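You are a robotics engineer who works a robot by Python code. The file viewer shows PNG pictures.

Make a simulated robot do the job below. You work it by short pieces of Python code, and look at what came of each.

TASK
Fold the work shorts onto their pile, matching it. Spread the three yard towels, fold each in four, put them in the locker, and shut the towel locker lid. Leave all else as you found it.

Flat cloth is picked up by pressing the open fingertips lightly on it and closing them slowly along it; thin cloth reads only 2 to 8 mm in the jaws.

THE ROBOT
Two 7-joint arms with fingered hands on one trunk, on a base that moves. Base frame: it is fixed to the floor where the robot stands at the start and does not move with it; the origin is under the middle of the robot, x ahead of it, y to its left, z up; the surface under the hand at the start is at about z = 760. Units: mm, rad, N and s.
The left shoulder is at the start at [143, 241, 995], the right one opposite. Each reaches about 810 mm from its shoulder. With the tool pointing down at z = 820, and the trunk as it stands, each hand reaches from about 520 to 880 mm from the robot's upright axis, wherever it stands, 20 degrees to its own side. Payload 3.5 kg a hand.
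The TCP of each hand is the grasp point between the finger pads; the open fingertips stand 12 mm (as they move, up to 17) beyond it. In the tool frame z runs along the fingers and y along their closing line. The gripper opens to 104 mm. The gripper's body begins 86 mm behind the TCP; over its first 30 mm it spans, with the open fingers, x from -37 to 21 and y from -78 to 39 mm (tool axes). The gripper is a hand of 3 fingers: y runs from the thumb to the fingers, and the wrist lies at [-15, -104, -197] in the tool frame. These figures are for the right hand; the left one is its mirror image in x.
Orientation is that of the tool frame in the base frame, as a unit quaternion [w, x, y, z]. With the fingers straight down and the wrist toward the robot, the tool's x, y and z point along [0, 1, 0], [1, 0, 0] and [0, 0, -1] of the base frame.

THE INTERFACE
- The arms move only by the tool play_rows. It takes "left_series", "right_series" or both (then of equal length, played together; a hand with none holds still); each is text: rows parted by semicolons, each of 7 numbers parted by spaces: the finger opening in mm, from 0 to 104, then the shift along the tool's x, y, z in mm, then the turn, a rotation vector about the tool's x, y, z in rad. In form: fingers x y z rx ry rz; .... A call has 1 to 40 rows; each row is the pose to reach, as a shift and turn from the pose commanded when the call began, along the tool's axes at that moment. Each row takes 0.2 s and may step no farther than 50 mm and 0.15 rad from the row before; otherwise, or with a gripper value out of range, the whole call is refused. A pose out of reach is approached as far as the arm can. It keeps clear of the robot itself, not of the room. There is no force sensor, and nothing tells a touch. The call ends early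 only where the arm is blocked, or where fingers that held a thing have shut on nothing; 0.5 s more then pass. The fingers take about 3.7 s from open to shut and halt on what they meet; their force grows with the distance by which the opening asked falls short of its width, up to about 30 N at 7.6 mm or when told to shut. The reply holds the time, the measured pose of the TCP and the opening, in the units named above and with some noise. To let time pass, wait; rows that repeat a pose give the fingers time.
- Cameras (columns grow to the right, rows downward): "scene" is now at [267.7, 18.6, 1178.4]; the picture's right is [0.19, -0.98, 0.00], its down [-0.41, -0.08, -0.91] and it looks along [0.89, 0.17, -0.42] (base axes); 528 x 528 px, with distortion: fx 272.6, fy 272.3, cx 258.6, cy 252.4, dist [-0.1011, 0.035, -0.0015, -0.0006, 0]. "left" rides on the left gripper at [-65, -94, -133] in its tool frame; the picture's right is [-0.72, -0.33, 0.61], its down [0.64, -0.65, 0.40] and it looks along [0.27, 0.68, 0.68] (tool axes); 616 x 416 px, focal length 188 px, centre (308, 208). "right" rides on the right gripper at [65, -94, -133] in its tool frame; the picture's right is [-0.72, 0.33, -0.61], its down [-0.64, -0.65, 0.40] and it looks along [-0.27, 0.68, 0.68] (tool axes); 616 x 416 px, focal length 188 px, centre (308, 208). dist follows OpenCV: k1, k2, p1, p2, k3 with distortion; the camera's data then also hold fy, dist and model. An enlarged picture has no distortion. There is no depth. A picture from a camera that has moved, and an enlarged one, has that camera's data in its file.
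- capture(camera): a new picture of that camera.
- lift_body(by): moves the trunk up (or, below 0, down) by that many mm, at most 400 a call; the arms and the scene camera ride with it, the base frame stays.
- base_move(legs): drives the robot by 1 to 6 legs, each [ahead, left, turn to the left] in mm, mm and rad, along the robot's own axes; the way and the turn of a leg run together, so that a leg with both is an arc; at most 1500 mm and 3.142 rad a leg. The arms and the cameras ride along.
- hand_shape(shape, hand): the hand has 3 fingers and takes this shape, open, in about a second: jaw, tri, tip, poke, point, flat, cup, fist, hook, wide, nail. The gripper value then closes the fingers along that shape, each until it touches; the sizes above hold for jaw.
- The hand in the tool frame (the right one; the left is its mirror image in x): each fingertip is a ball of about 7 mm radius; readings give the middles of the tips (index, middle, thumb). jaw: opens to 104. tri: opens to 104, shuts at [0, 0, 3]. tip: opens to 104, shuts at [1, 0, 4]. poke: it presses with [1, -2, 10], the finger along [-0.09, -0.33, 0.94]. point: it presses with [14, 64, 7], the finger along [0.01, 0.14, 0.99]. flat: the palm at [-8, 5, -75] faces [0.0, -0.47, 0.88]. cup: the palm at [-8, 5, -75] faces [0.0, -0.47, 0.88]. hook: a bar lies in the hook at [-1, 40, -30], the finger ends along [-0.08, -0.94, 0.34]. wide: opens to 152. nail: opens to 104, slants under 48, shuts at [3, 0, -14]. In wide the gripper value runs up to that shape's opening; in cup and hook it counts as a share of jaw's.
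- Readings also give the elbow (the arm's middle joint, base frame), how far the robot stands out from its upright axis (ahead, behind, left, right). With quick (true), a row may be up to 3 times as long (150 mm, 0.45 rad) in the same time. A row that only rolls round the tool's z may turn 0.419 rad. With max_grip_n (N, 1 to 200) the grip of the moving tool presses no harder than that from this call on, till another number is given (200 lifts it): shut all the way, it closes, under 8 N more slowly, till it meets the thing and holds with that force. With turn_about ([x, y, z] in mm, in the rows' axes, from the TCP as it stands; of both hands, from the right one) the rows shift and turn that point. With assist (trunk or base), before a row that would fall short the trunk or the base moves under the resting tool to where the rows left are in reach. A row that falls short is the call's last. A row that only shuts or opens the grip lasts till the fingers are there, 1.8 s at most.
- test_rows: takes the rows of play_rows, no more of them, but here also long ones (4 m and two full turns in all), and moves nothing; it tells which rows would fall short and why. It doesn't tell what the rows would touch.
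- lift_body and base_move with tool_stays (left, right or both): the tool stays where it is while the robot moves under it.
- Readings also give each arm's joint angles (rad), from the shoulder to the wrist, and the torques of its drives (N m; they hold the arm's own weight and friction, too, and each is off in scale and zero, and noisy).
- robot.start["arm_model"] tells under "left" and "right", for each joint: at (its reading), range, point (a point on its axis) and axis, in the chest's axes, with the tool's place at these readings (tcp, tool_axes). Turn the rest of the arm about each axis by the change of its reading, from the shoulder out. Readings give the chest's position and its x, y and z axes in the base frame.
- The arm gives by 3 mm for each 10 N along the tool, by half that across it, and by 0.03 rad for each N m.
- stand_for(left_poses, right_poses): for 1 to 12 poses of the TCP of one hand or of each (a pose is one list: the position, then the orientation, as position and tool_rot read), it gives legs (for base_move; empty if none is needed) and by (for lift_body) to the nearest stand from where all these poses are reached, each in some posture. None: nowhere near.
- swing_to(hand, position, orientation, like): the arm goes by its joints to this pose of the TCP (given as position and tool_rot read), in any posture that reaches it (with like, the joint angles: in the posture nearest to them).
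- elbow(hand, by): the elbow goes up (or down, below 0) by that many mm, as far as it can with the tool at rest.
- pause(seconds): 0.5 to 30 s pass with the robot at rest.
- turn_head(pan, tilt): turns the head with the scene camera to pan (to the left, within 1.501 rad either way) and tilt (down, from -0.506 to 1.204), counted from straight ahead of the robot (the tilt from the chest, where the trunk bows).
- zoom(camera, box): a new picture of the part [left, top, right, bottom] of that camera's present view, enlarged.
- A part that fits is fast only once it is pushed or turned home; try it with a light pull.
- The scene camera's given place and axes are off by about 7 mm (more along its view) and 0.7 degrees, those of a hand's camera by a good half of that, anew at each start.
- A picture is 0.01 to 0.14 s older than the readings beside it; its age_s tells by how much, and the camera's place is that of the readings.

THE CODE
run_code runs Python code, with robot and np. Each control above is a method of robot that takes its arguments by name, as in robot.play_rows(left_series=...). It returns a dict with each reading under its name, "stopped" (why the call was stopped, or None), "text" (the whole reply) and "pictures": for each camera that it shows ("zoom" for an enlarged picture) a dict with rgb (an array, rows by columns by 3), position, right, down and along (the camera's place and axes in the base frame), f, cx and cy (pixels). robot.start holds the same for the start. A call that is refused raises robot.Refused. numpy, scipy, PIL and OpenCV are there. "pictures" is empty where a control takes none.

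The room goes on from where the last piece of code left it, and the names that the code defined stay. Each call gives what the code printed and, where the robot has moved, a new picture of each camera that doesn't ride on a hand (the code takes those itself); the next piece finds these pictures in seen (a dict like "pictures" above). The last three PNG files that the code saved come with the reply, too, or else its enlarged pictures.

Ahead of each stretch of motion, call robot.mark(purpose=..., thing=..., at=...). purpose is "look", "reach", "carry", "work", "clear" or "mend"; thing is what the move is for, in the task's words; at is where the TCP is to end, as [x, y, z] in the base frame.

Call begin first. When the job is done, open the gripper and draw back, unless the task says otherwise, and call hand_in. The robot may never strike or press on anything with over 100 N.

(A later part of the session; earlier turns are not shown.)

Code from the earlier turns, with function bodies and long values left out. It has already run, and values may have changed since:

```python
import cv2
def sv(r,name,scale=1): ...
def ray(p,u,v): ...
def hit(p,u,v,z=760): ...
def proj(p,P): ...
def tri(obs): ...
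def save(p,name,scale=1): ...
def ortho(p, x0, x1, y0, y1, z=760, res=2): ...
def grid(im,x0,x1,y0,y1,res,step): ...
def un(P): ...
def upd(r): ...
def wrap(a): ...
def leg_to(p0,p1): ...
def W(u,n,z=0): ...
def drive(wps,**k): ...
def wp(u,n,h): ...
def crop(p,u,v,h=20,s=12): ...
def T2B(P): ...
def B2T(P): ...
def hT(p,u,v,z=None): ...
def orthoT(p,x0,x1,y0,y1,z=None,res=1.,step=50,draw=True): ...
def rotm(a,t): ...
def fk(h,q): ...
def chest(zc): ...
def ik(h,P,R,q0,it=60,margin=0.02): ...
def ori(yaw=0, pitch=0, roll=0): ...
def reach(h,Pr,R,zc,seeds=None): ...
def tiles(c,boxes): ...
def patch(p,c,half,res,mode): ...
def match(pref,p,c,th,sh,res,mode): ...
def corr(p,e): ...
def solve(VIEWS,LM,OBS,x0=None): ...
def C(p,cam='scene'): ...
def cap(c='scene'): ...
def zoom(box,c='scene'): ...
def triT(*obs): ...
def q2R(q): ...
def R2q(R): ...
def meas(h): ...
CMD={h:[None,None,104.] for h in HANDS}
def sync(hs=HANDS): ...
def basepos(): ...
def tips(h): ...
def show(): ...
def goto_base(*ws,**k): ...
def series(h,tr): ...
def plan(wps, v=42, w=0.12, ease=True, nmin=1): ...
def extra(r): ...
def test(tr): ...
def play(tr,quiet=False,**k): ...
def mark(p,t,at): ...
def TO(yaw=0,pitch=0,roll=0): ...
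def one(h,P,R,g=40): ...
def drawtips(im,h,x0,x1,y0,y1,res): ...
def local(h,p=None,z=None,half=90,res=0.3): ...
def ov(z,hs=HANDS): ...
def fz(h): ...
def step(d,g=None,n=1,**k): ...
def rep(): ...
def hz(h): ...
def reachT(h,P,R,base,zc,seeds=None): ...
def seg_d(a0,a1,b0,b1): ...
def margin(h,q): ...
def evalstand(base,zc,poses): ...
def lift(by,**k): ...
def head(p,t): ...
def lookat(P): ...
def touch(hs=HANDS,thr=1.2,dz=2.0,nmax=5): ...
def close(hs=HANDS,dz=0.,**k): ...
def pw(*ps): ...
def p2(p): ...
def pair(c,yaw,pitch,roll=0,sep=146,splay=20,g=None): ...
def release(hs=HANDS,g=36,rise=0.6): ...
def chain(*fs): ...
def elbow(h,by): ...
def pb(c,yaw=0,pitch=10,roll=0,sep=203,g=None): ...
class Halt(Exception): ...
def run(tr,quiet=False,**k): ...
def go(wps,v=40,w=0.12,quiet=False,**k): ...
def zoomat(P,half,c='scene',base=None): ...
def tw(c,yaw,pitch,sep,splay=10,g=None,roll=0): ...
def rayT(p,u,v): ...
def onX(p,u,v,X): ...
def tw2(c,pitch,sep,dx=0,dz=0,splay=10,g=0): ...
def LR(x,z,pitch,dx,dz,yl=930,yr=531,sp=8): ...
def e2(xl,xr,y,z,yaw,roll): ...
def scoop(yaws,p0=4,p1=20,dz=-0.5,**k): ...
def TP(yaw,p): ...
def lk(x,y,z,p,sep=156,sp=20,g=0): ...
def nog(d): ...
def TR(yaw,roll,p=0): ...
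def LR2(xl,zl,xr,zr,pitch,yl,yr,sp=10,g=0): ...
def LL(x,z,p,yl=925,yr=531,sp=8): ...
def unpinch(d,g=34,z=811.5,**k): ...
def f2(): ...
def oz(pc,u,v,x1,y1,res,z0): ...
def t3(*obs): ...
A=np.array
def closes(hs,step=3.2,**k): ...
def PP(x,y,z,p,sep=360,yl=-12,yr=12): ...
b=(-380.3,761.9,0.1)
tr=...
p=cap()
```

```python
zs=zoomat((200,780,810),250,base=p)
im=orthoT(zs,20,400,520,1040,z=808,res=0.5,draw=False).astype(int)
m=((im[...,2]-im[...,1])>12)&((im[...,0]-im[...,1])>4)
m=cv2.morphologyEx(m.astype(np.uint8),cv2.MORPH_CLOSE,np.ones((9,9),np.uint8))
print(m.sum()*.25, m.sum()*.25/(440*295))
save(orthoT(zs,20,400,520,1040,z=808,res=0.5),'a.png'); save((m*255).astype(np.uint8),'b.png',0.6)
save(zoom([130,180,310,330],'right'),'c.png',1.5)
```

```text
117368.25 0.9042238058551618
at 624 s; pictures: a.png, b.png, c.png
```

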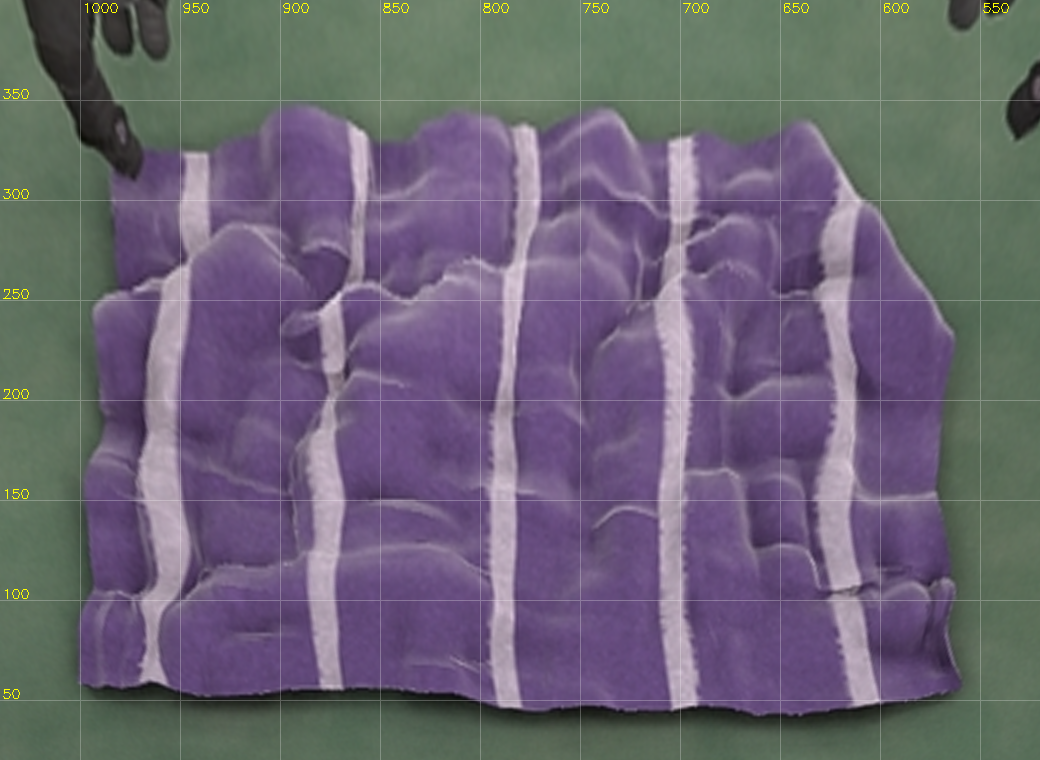

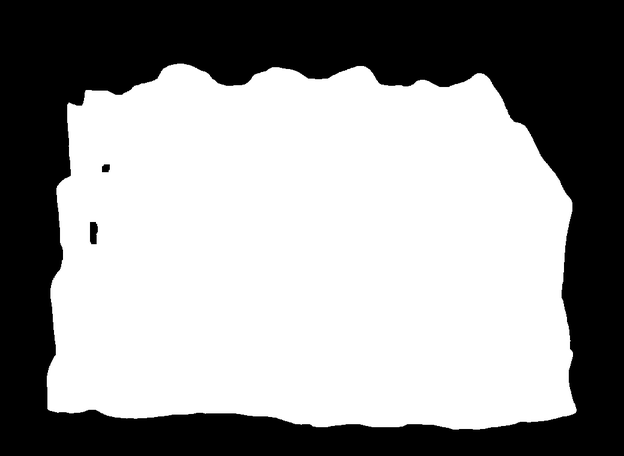

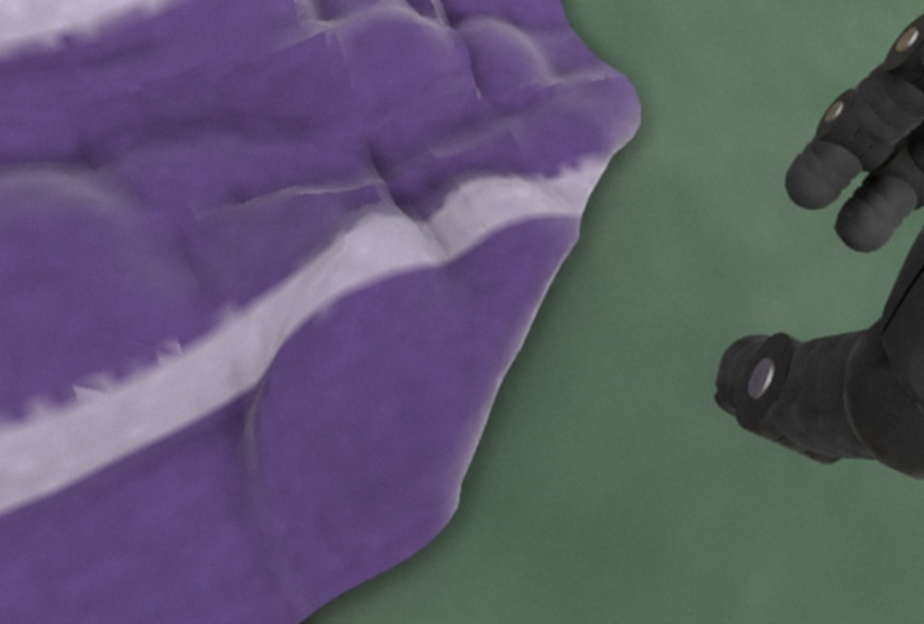

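```python
mark('mend','purple yard towel (tucked corner)',(282,622,811))
PR=A([281,623,811.3])
go({'right':[((285,600,872),TP(-25,0),42),(PR+[0,0,26],TP(-56,-2),44),(PR,TP(-56,-2),44)]},v=24,w=0.14,quiet=True)
save(local('right',z=808,half=60,res=0.25),'c.png')
closes(['right'],step=4.6)
try: go({'right':[(PR+[-3,4,35],TP(-54,2),0),(PR+[-16,26,85],TP(-48,8),0),((238,697,928),TP(-40,14),0),((208,748,900),TP(-36,18),0),((192,775,842),TP(-34,18),0)]},v=22)
except Halt as e: print(e); sync(); CMD['right'][2]=0
p=cap(); save(zoomat((220,720,820),160,base=p),'a.png',1.6)
save(zoom([170,150,400,330],'right'),'b.png',1.5)
```

```text
left [299.7 956.1 861.7] err [-0.3  0.1 -0.3] rot [-0.2 -0.  -0.1] grip 37.2 tipz [859.  859.8 857.4] elb [ -45. 1142. 1055.] q [ 1.35  0.57 -1.23  1.32  0.82 -1.01  0.65]
right [281.7 622.8 812.1] err [ 0.7 -0.2  0.8] rot [-0.2 -0.1 -0.3] grip 4.5 tipz [808.  810.2 812. ] elb [  -7.  532. 1061.] q [ 1.44  0.06 -1.45  0.79  0.67 -1.54  1.78]
base [-380.3  761.9    0.1] chest 1153.9 t 630.9
left [299.8 956.1 861.4] err [-0.2  0.1 -0.6] rot [-0.2 -0.  -0.1] grip 37.2 tipz [858.7 859.5 857.1] elb [ -45. 1142. 1055.] q [ 1.35  0.57 -1.23  1.31  0.82 -1.01  0.65]
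right [192.7 775.4 841.6] err [ 0.7  0.4 -0.4] rot [-0.1  0.2  0.1] grip 0.9 tipz [841.  842.  843.4] elb [ -19.  586. 1046.] q [ 1.39 -0.13 -1.66  1.24  0.37 -1.83  1.94]
base [-380.3  761.9    0.1] chest 1153.9 t 634.5
at 635 s; pictures: scene, c.png, a.png, b.png
```

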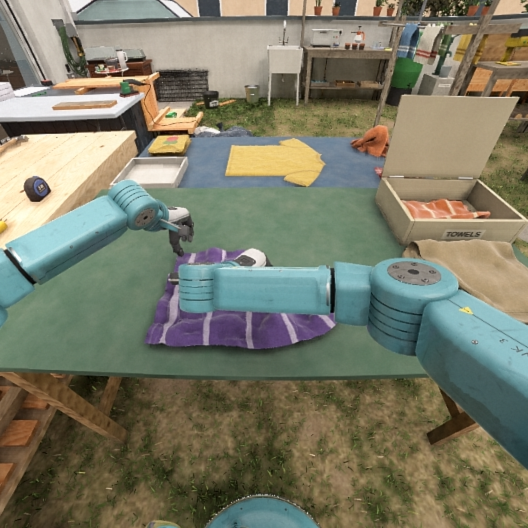

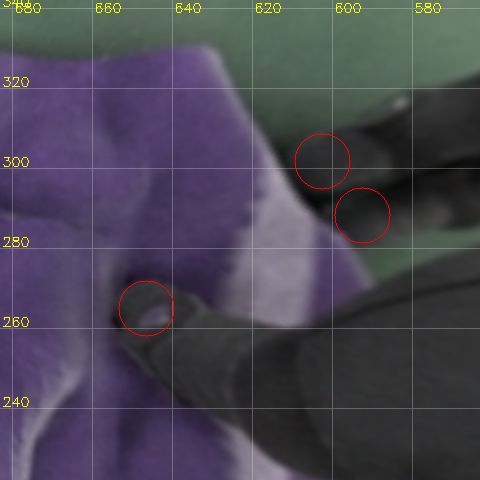

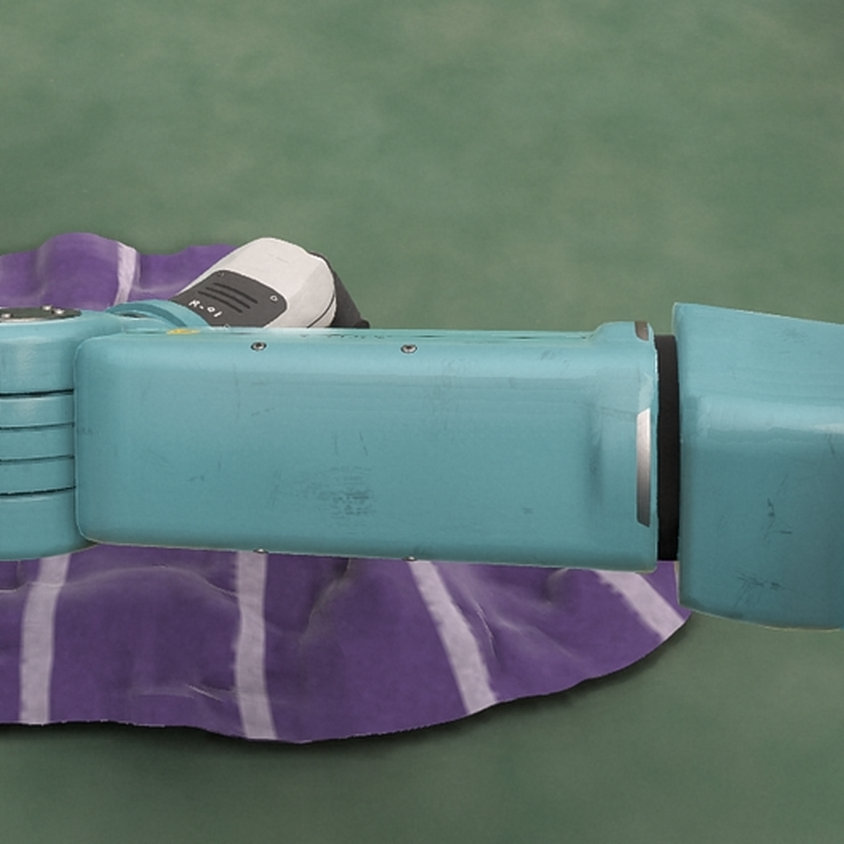

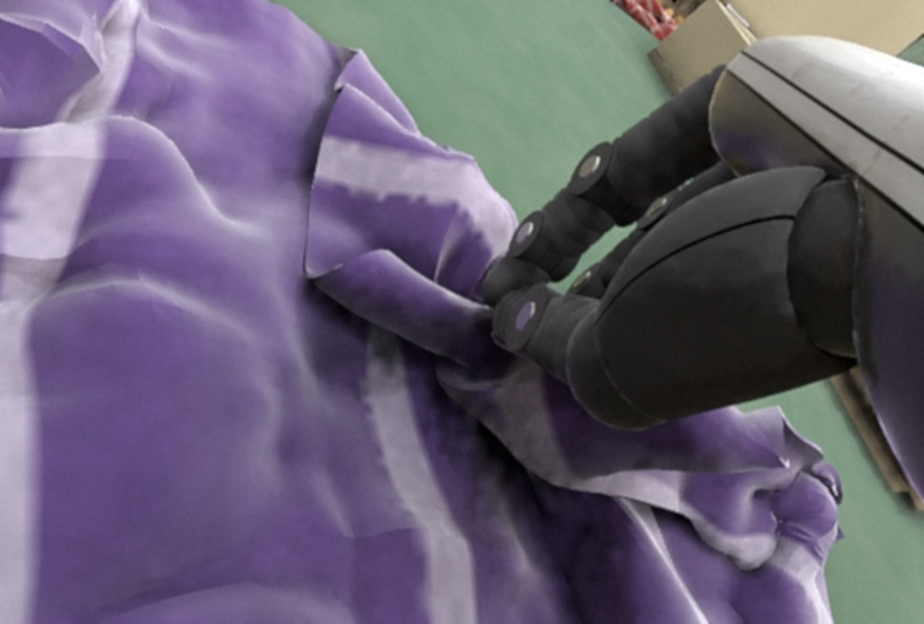

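```python
mark('mend','purple yard towel (corner tip)',(228,715,885))
tr=chain(lambda:plan({'right':[((190,778,832),TP(-34,14),0)]},v=10,ease=False),
         lambda:release(['right'],g=22,rise=1.0),
         lambda:plan({'right':[((192,775,866),TP(-32,10),30),((225,715,895),TP(-12,4),36)]},v=28))
run(tr)
p=cap(); save(zoomat((220,720,820),160,base=p),'a.png',1.6)
save(local('right',z=825,half=130,res=0.35),'b.png')
save(cap('left'),'c.png',1.5)
```

```text
left [299.7 956.1 861.6] err [-0.3  0.1 -0.4] rot [-0.2 -0.  -0.1] grip 37.2 tipz [858.9 859.7 857.3] elb [ -45. 1142. 1056.] q [ 1.34  0.57 -1.23  1.31  0.82 -1.01  0.65]
right [225.5 715.1 895.4] err [0.5 0.1 0.4] rot [-0.2 -0.   0.3] grip 35.4 tipz [893.2 893.2 890. ] elb [  -6.  469. 1083.] q [ 1.5   0.26 -1.47  1.54  0.63 -1.52  1.47]
base [-380.3  761.9    0.1] chest 1154.4 t 637.7
at 638 s; pictures: scene, a.png, b.png, c.png
```

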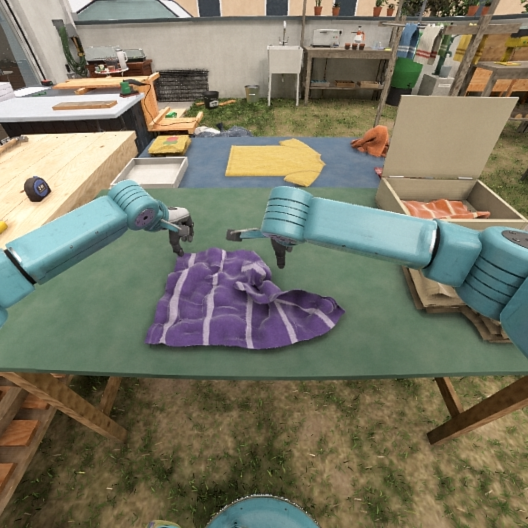

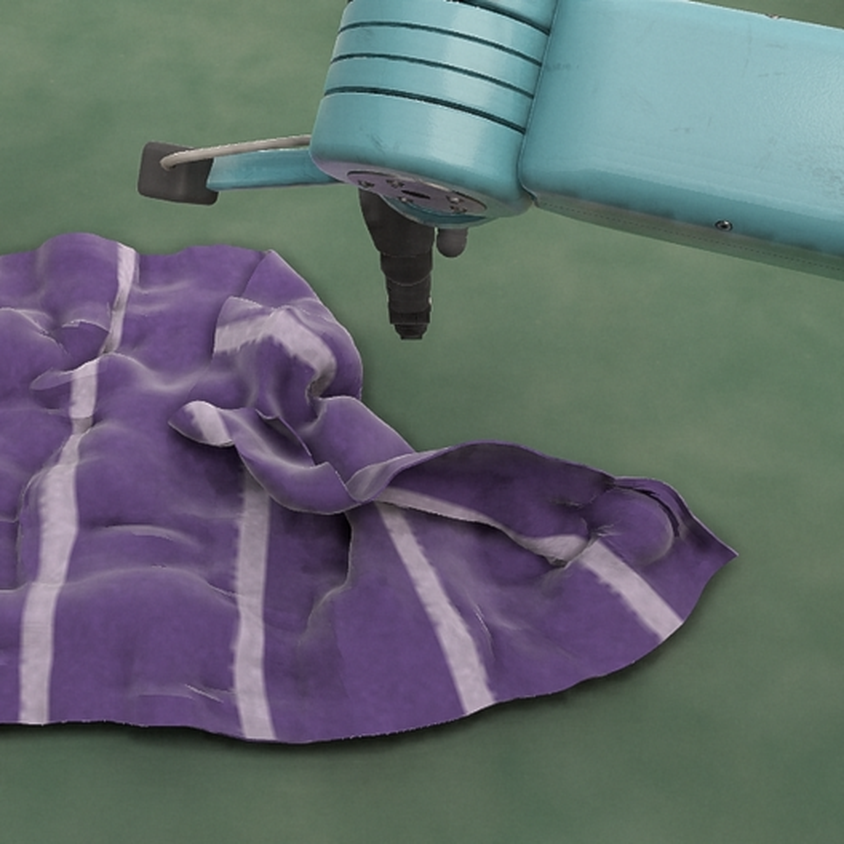

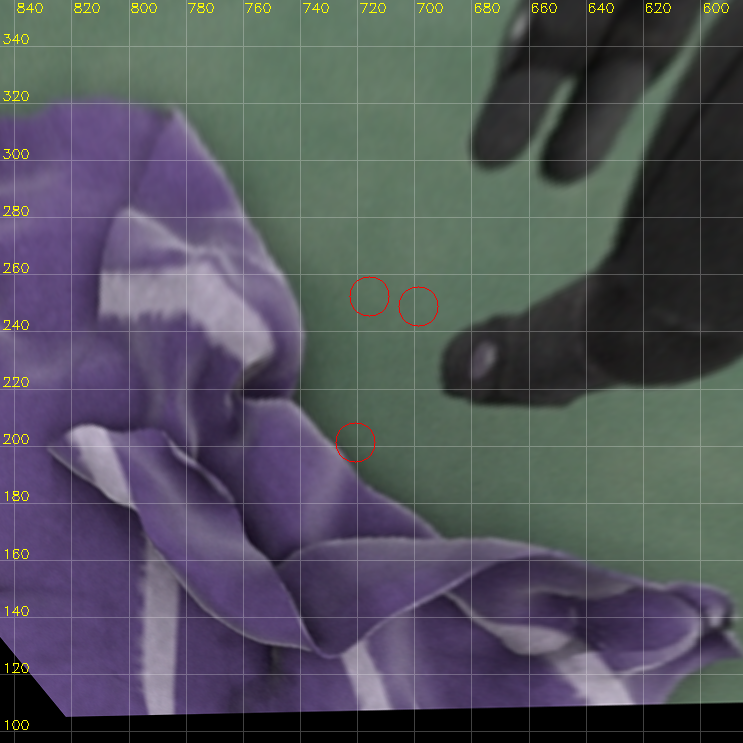

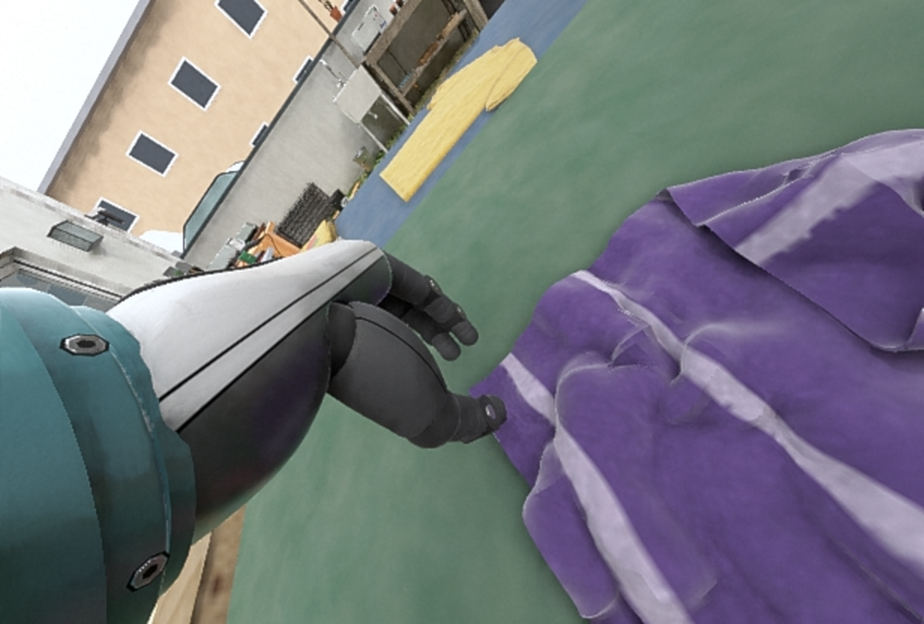

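```python
zs=zoomat((185,780,830),55,base=p); save(zs,'a.png',1.6)
r=cap('right'); zr=zoomat((185,780,830),55,'right',base=r); save(zr,'b.png',1.6)
l=cap('left'); zl=zoom([500,110,616,290],'left'); save(zl,'c.png',1.4)
```

```text
at 638 s; pictures: a.png, b.png, c.png
```

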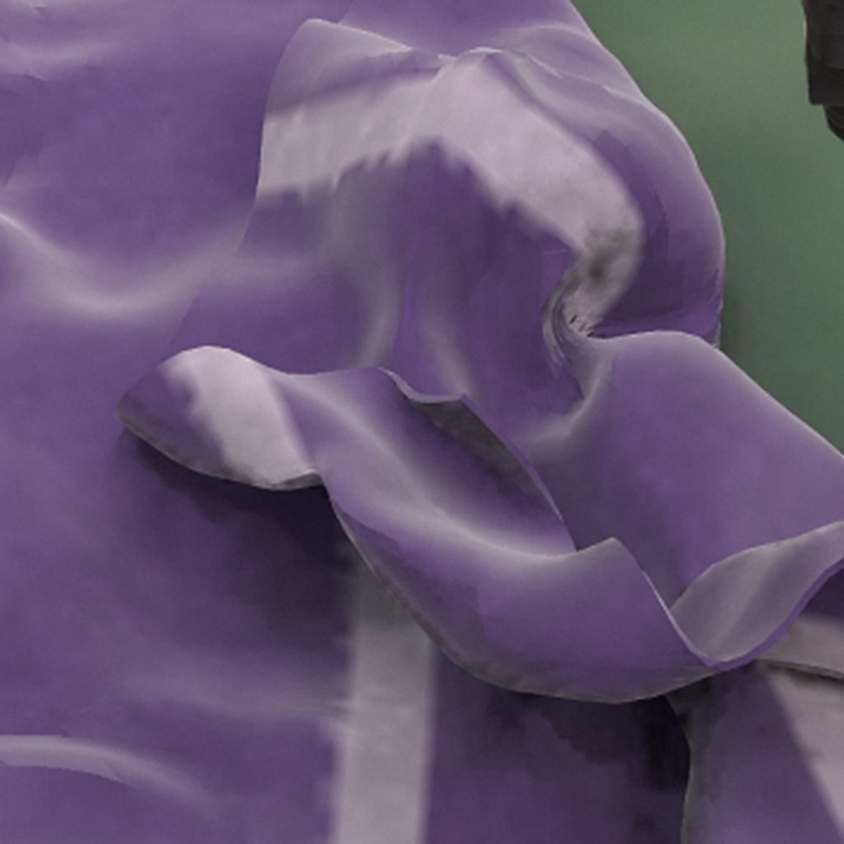

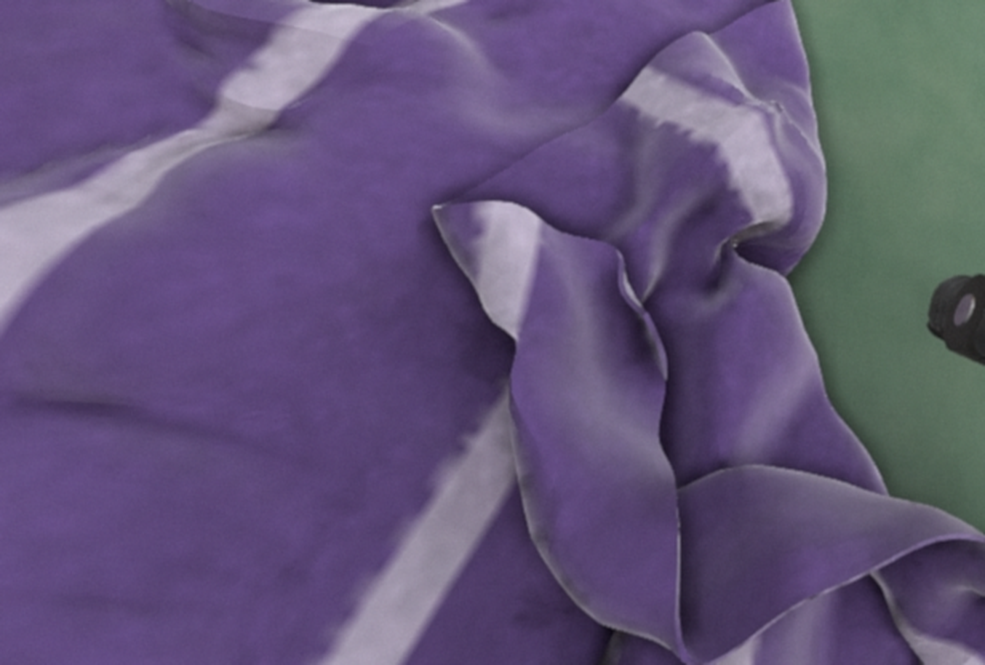

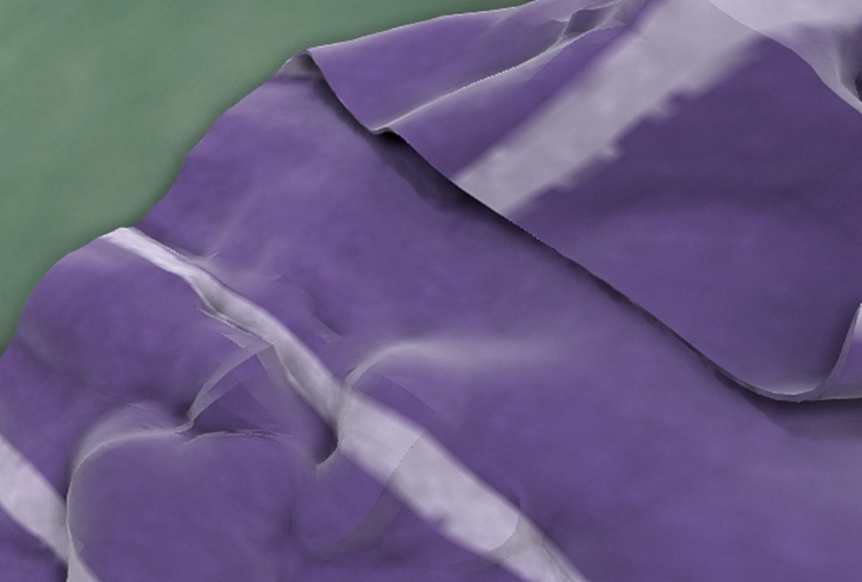

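```python
for a,c in [((118,415),(435,207)),((215,348),(510,203)),((290,373),(560,235)),((385,370),(618,252)),((412,401),(624,288)),((465,398),(645,312)),((520,460),(667,378)),((575,550),(662,440)),((615,540),(680,492)),((715,665),(686,658)),((320,480),(517,340)),((590,337),(737,247))]:
    print(a,t3((zs,*a,1.6),(zr,*c,1.6)))
print(B2T(zs['position']),B2T(zr['position']))
```

```text
(118, 415) (array([201.6, 828.3, 818.2]), array([-3. , -0.4,  2. ,  0.9]))
(215, 348) (array([205.2, 814. , 829.2]), array([-6.3, -0.2,  4.2,  1.7]))
(290, 373) (array([203.7, 801.9, 825. ]), array([-1.9,  0.2,  1.2,  0.3]))
(385, 370) (array([205.5, 787.8, 823.4]), array([-1.9,  0.4,  1.2,  0.2]))
(412, 401) (array([196. , 782.9, 827.8]), array([ 0.5, -0.1, -0.3, -0. ]))
(465, 398) (array([190.5, 775.6, 834.6]), array([-2.5,  0.8,  1.7,  0.1]))
(520, 460) (array([176.5, 766. , 838.4]), array([ 4.3, -1.7, -3.1,  0.1]))
(575, 550) (array([165.2, 758.9, 831.8]), array([ 1.4, -0.6, -1. ,  0.1]))
(615, 540) (array([154.7, 753.7, 847.2]), array([ 0.4, -0.2, -0.3,  0. ]))
(715, 665) (array([129. , 741.3, 853.1]), array([-1.4,  0.7,  1.2, -0.3]))
(320, 480) (array([176.4, 796.5, 833.4]), array([-3.7,  0.4,  2.7,  0.5]))
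(590, 337) (array([226.3, 756.7, 806.6]), array([-1.3,  0.7,  0.8, -0. ]))
[-209.186  763.01  1309.229] [ 139.141  797.854 1019.396]
at 638 s; pictures: none, as the robot has not moved
```

```python
PR=A([185,781,827.5])
print(evalstand(b,1154,[{'right':(PR,TP(y,0))} for y in (-40,-45,-50)]))
go({'right':[((196,765,880),TP(-38,0),30),(PR+[0,0,24],TP(-47,-2),28),(PR,TP(-47,-2),28)]},v=22)
save(hz('right'),'a.png',1.5)
closes(['right'],step=4.6)
save(hz('right'),'b.png',1.5)
```

```text
['0.24,e1.2', '0.21,e1.1', '0.18,e1.1']
left [299.7 956.1 861.9] err [-0.3  0.1 -0.1] rot [-0.2 -0.  -0.1] grip 37.2 tipz [859.2 860.  857.6] elb [ -45. 1142. 1056.] q [ 1.35  0.57 -1.23  1.31  0.82 -1.01  0.65]
right [186.2 781.3 828.2] err [1.2 0.3 0.7] rot [ 0.1 -0.3 -0.1] grip 27.9 tipz [823.3 823.1 825.9] elb [ -15.  593. 1067.] q [ 1.46 -0.15 -1.58  1.05  0.76 -1.73  2.02]
base [-380.3  761.9    0.1] chest 1154.2 t 640.0
left [299.7 956.1 861.8] err [-0.3  0.1 -0.2] rot [-0.2 -0.  -0.1] grip 37.2 tipz [859.1 859.9 857.5] elb [ -45. 1142. 1055.] q [ 1.35  0.57 -1.23  1.31  0.82 -1.01  0.65]
right [186.3 780.9 828.1] err [ 1.3 -0.1  0.6] rot [ 0.  -0.2 -0.1] grip 5.1 tipz [824.7 825.4 827.8] elb [ -15.  593. 1067.] q [ 1.46 -0.15 -1.58  1.05  0.76 -1.73  2.02]
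base [-380.3  761.9    0.1] chest 1154.1 t 642.3
at 642 s; pictures: scene, a.png, b.png
```

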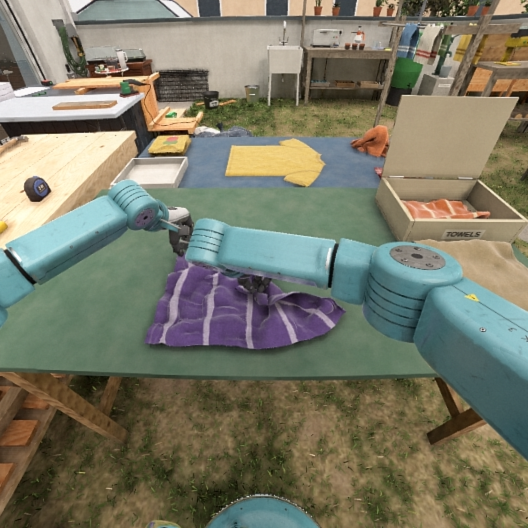

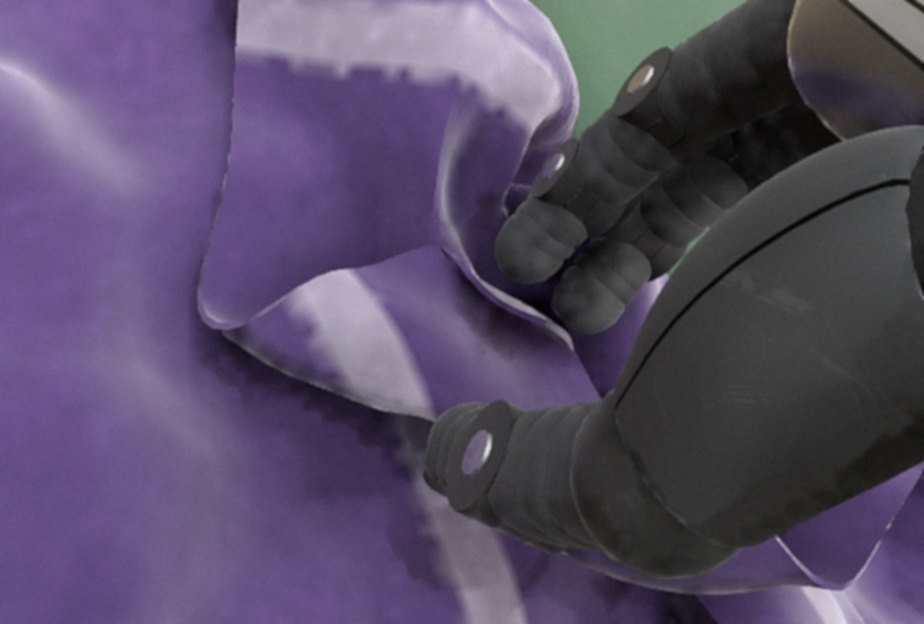

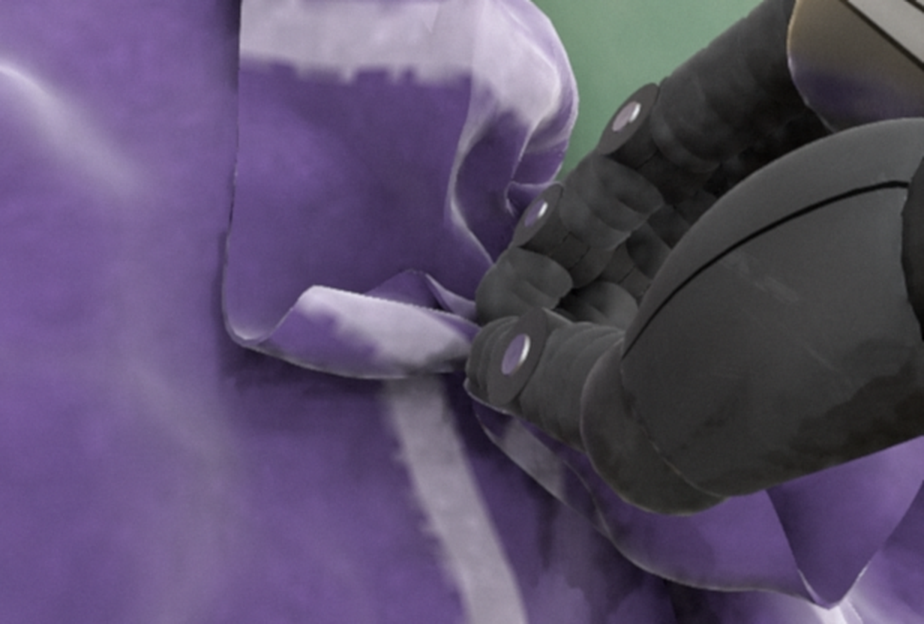

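```python
mark('work','purple yard towel (spread its corner)',(312,592,822))
PL=A([297,962,810.5])
try: go({'right':[((192,772,862),TP(-46,2),0),((222,725,912),TP(-42,6),0),((268,655,905),TP(-40,6),0),((300,608,858),TP(-42,2),0),((310,594,826),TP(-44,0),0)],
         'left':[(PL+[1,-2,25],TP(-5,3),35),(PL,TP(-4,3),34),(PL,None,34),(PL,None,34),(PL,None,34)]},v=22)
except Halt as e: print(e); sync(); CMD['right'][2]=0
p=cap(); zs=zoomat((200,780,810),250,base=p); save(orthoT(zs,20,400,520,1040,z=808,res=0.5),'a.png')
save(zoom([170,150,400,330],'right'),'b.png',1.5)
save(zoomat((290,620,820),80,base=p),'c.png',1.5)
```

```text
left [297.5 961.7 812.3] err [ 0.5 -0.3  1.8] rot [ 0.  -0.3 -0.1] grip 24.0 tipz [809.6 809.7 809. ] elb [ -51. 1134. 1032.] q [ 1.26  0.55 -1.24  1.26  0.7  -0.95  0.75]
right [310.4 593.5 825.9] err [ 0.4 -0.5 -0.1] rot [-0.1  0.   0.1] grip 5.1 tipz [823.3 822.8 825.7] elb [  -3.  502. 1077.] q [ 1.5   0.16 -1.56  0.84  0.74 -1.36  1.6 ]
base [-380.3  761.9    0.1] chest 1154.3 t 646.1
at 646 s; pictures: scene, a.png, b.png, c.png
```

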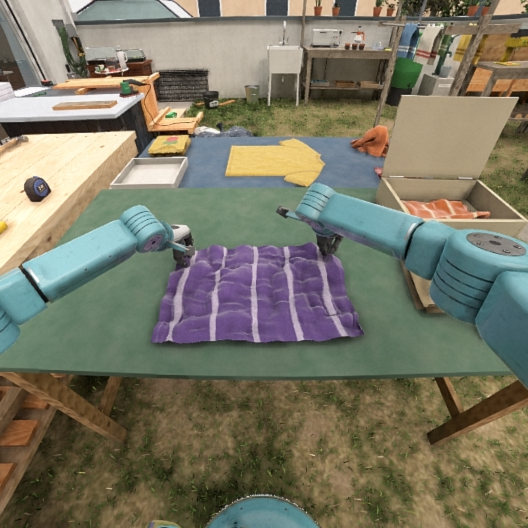

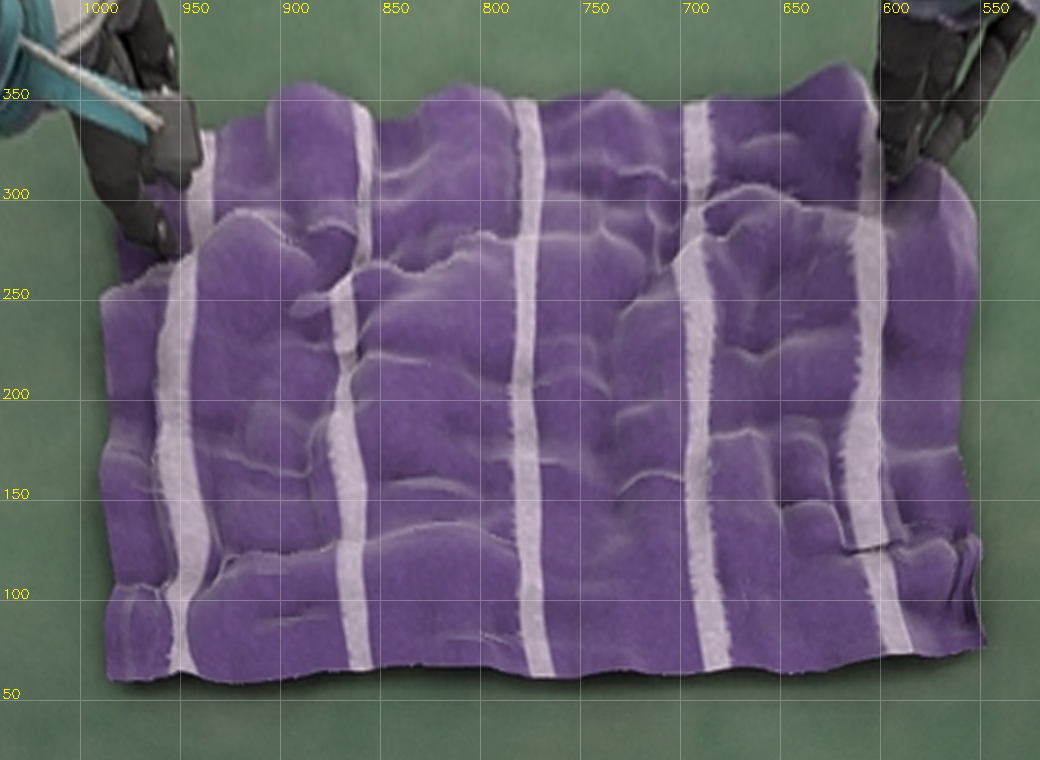

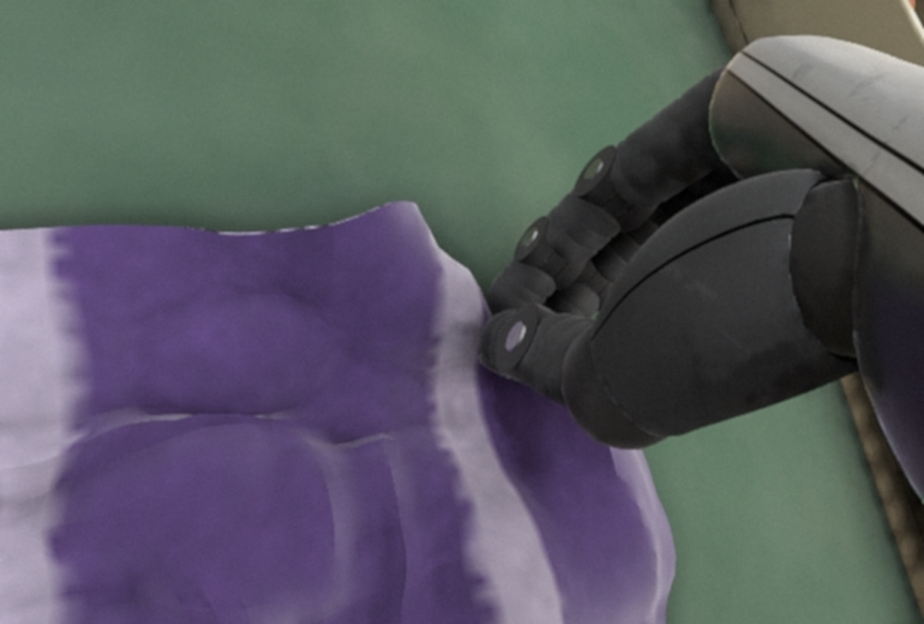

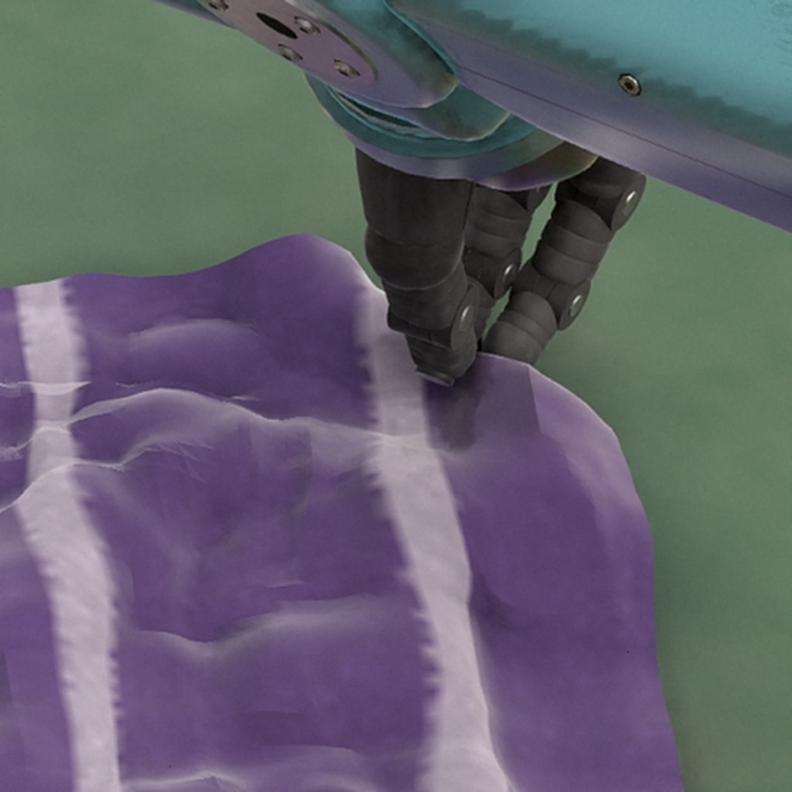

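```python
def onthumb(T0,R,g): return (A(T0,float)-R@A([0,-(max(g,5)/2+7.5),3]),R,g)
T0=A([303,601,809.]); Y_=-45
up=lambda:plan({'right':[((314,590,842),TP(Y_,12),0),((314,590,842),TP(Y_,34),0),onthumb(T0+[1,-1,10],TP(Y_,36),0),onthumb(T0,TP(Y_,36),0)]},v=12,w=0.11)
mark('work','purple yard towel (spread its corner)',(322,582,812))
try: run(up())
except Halt as e: print(e); sync(); CMD['right'][2]=0
p=cap(); save(zoomat((300,600,815),70,base=p),'c.png',1.5); save(hz('right'),'b.png',1.5)
```

```text
STOPPED: stopped in row 9 (right hand): the held thing left the tool; the commanded pose is now the measured one
!! ended early
left [297.6 961.7 813.3] err [ 0.6 -0.3  2.8] rot [-0.  -0.2 -0.1] grip 23.4 tipz [810.6 810.7 809.3] elb [ -51. 1134. 1032.] q [ 1.26  0.55 -1.24  1.26  0.7  -0.95  0.75]
right [309.6 594.9 830.3] err [ 2.1 -1.6 13. ] rot [ 0.1 -0.   0.1] grip 0.0 tipz [831.2 828.9 826.1] elb [ -11.  537. 1049.] q [ 1.43  0.04 -1.88  0.93  0.27 -1.59  2.04]
base [-380.3  761.9    0.1] chest 1154.2 t 648.5
ended early
at 649 s; pictures: scene, c.png, b.png
```

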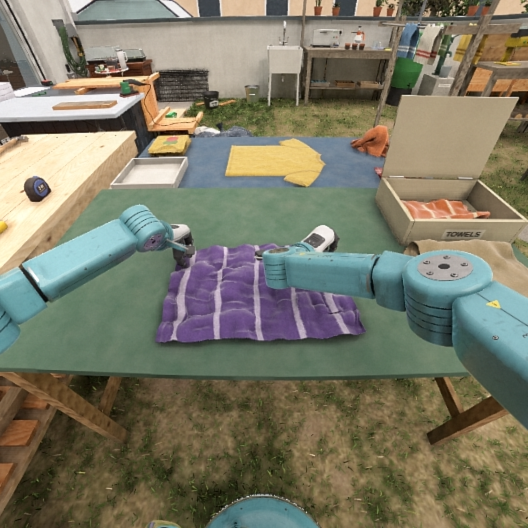

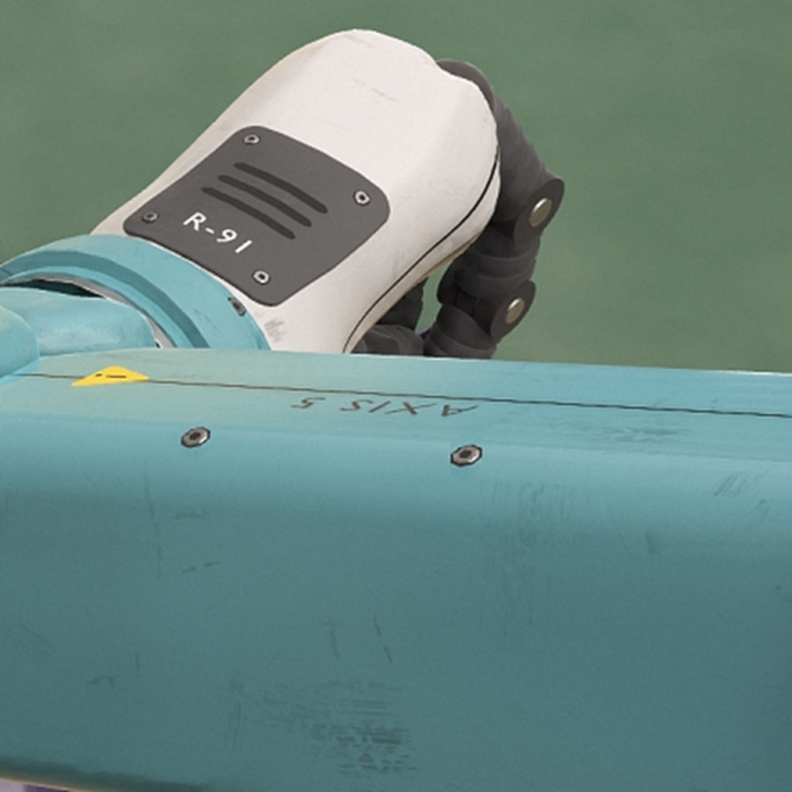

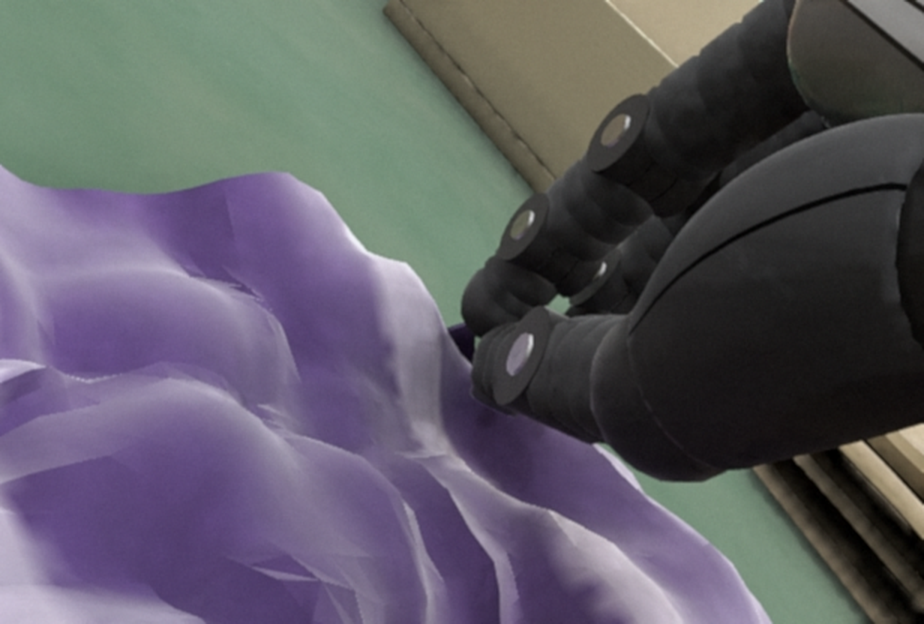

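```python
CMD['left']=[PL.copy(),TP(-4,3),24]
mark('reach','purple yard towel (far-right corner)',(310,580,868))
go({'right':[((310,592,855),TP(-38,26),12),((310,578,870),TP(5,3),34)]},v=30,w=0.14)
p=cap(); save(zoomat((310,590,815),70,base=p),'c.png',1.5); save(hz('right'),'b.png',1.5)
save(local('right',z=808,half=90,res=0.3),'a.png')
```

```text
left [297.2 961.4 813.7] err [ 0.2 -0.6  3.2] rot [-0.  -0.1 -0.1] grip 33.9 tipz [810.  810.3 809.2] elb [ -50. 1135. 1032.] q [ 1.26  0.55 -1.23  1.27  0.7  -0.96  0.75]
right [309.1 577.4 868.9] err [-0.9 -0.6 -1.1] rot [-0.1 -0.2  0. ] grip 33.3 tipz [866.1 866.  864.6] elb [ -24.  391. 1122.] q [ 1.66  0.54 -1.74  1.27  1.   -0.84  0.93]
base [-380.3  761.9    0.1] chest 1153.5 t 651.5
at 652 s; pictures: scene, c.png, b.png, a.png
```

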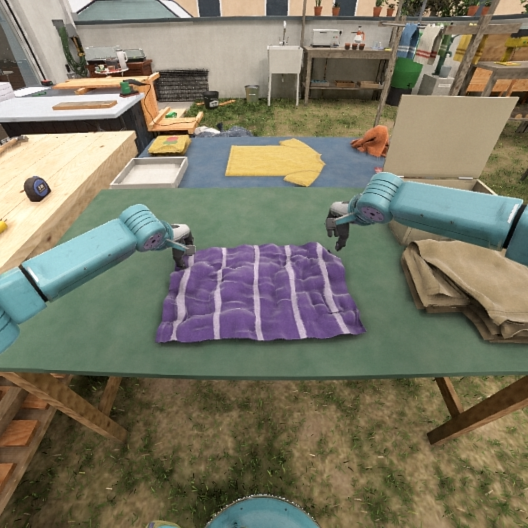

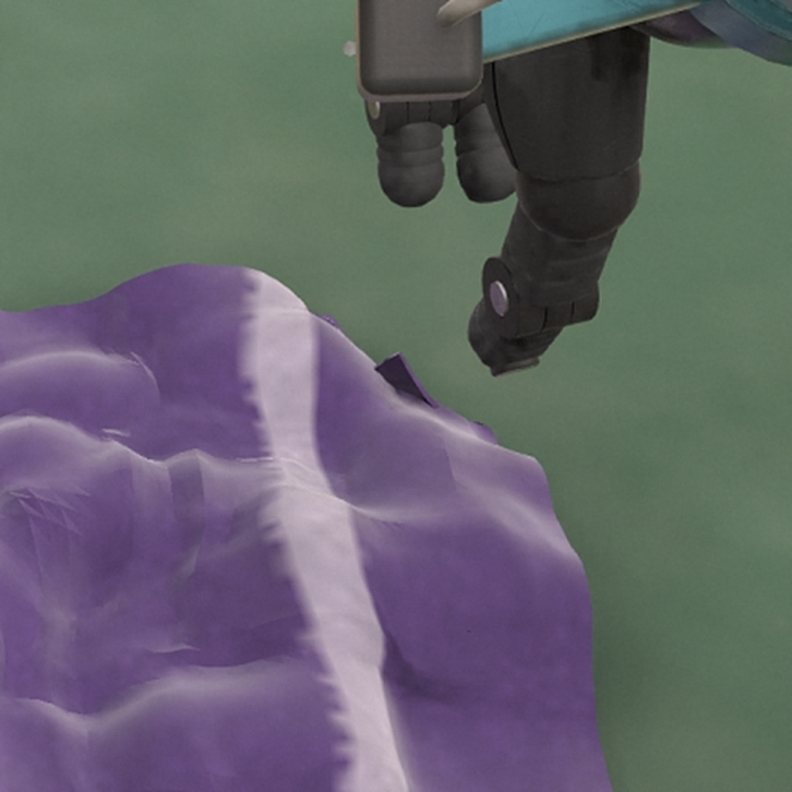

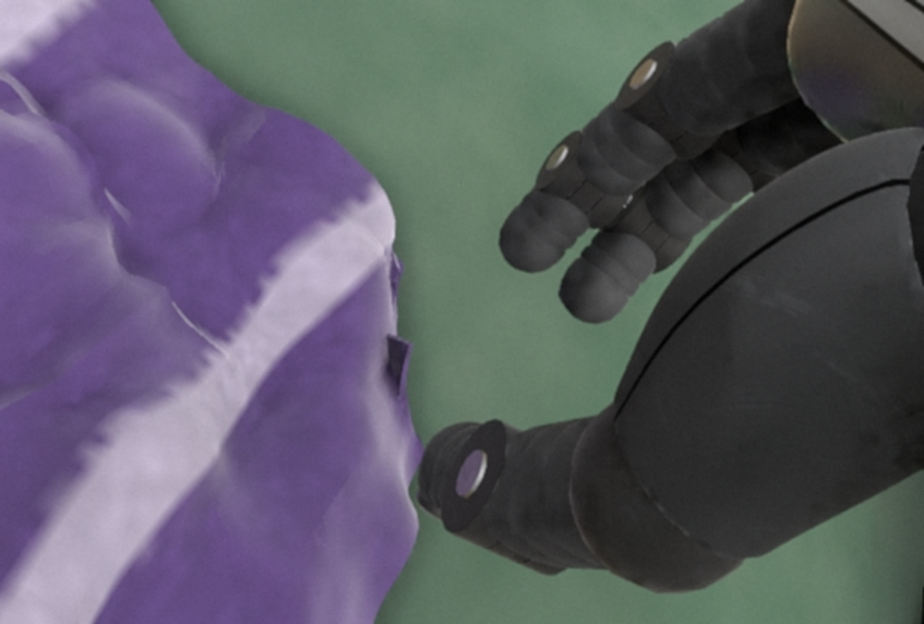

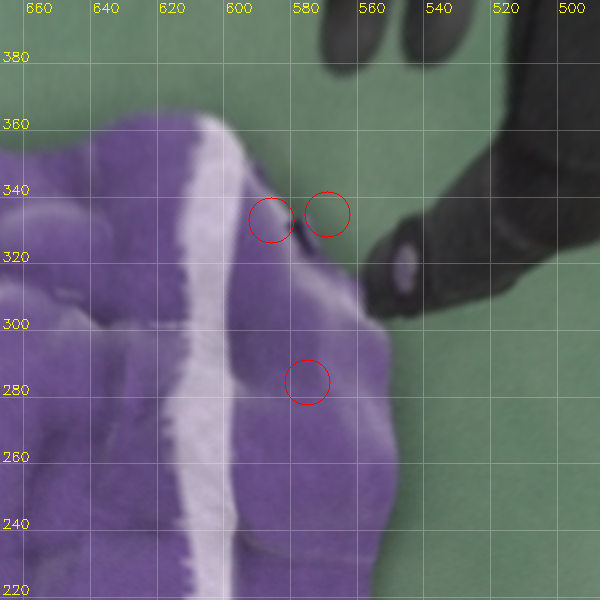

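```python
zs=zoomat((310,590,815),70,base=p); zr=hz('right')
for a,c in [((401,354),(409,345)),((377,368),(388,337)),((435,404),(400,395)),((330,320),(398,262)),((540,460),(416,520)),((480,425),(418,445)),((260,268),(378,185))]:
    print(a,t3((zs,*a,1.5),(zr,*c,1.5)))
print(B2T(zr['position']))
save(zoom([260,220,310,280],'right'),'a.png',1.5); save(zoomat((322,580,812),28,base=p),'b.png',1.5)
```

```text
(401, 354) (array([330.5, 575.8, 812.2]), array([-2. , -0. ,  1.3,  1.3]))
(377, 368) (array([332.1, 579.8, 806.4]), array([-1.6, -0.1,  0.9,  1.1]))
(435, 404) (array([325.8, 567.3, 800.9]), array([-2.6,  0.2,  1.8,  1.5]))
(330, 320) (array([353.9, 586.9, 802.1]), array([-4. , -1.1,  1.7,  3.1]))
(540, 460) (array([300.9, 550.4, 807.1]), array([-3.3,  0.9,  2.8,  1.5]))
(480, 425) (array([318.5, 557.8, 801.4]), array([-0.,  0.,  0.,  0.]))
(260, 268) (array([350.9, 606.5, 821.6]), array([-4.1, -2.8,  0.8,  4.6]))
[203.996 631.654 994.371]
at 652 s; pictures: a.png, b.png
```

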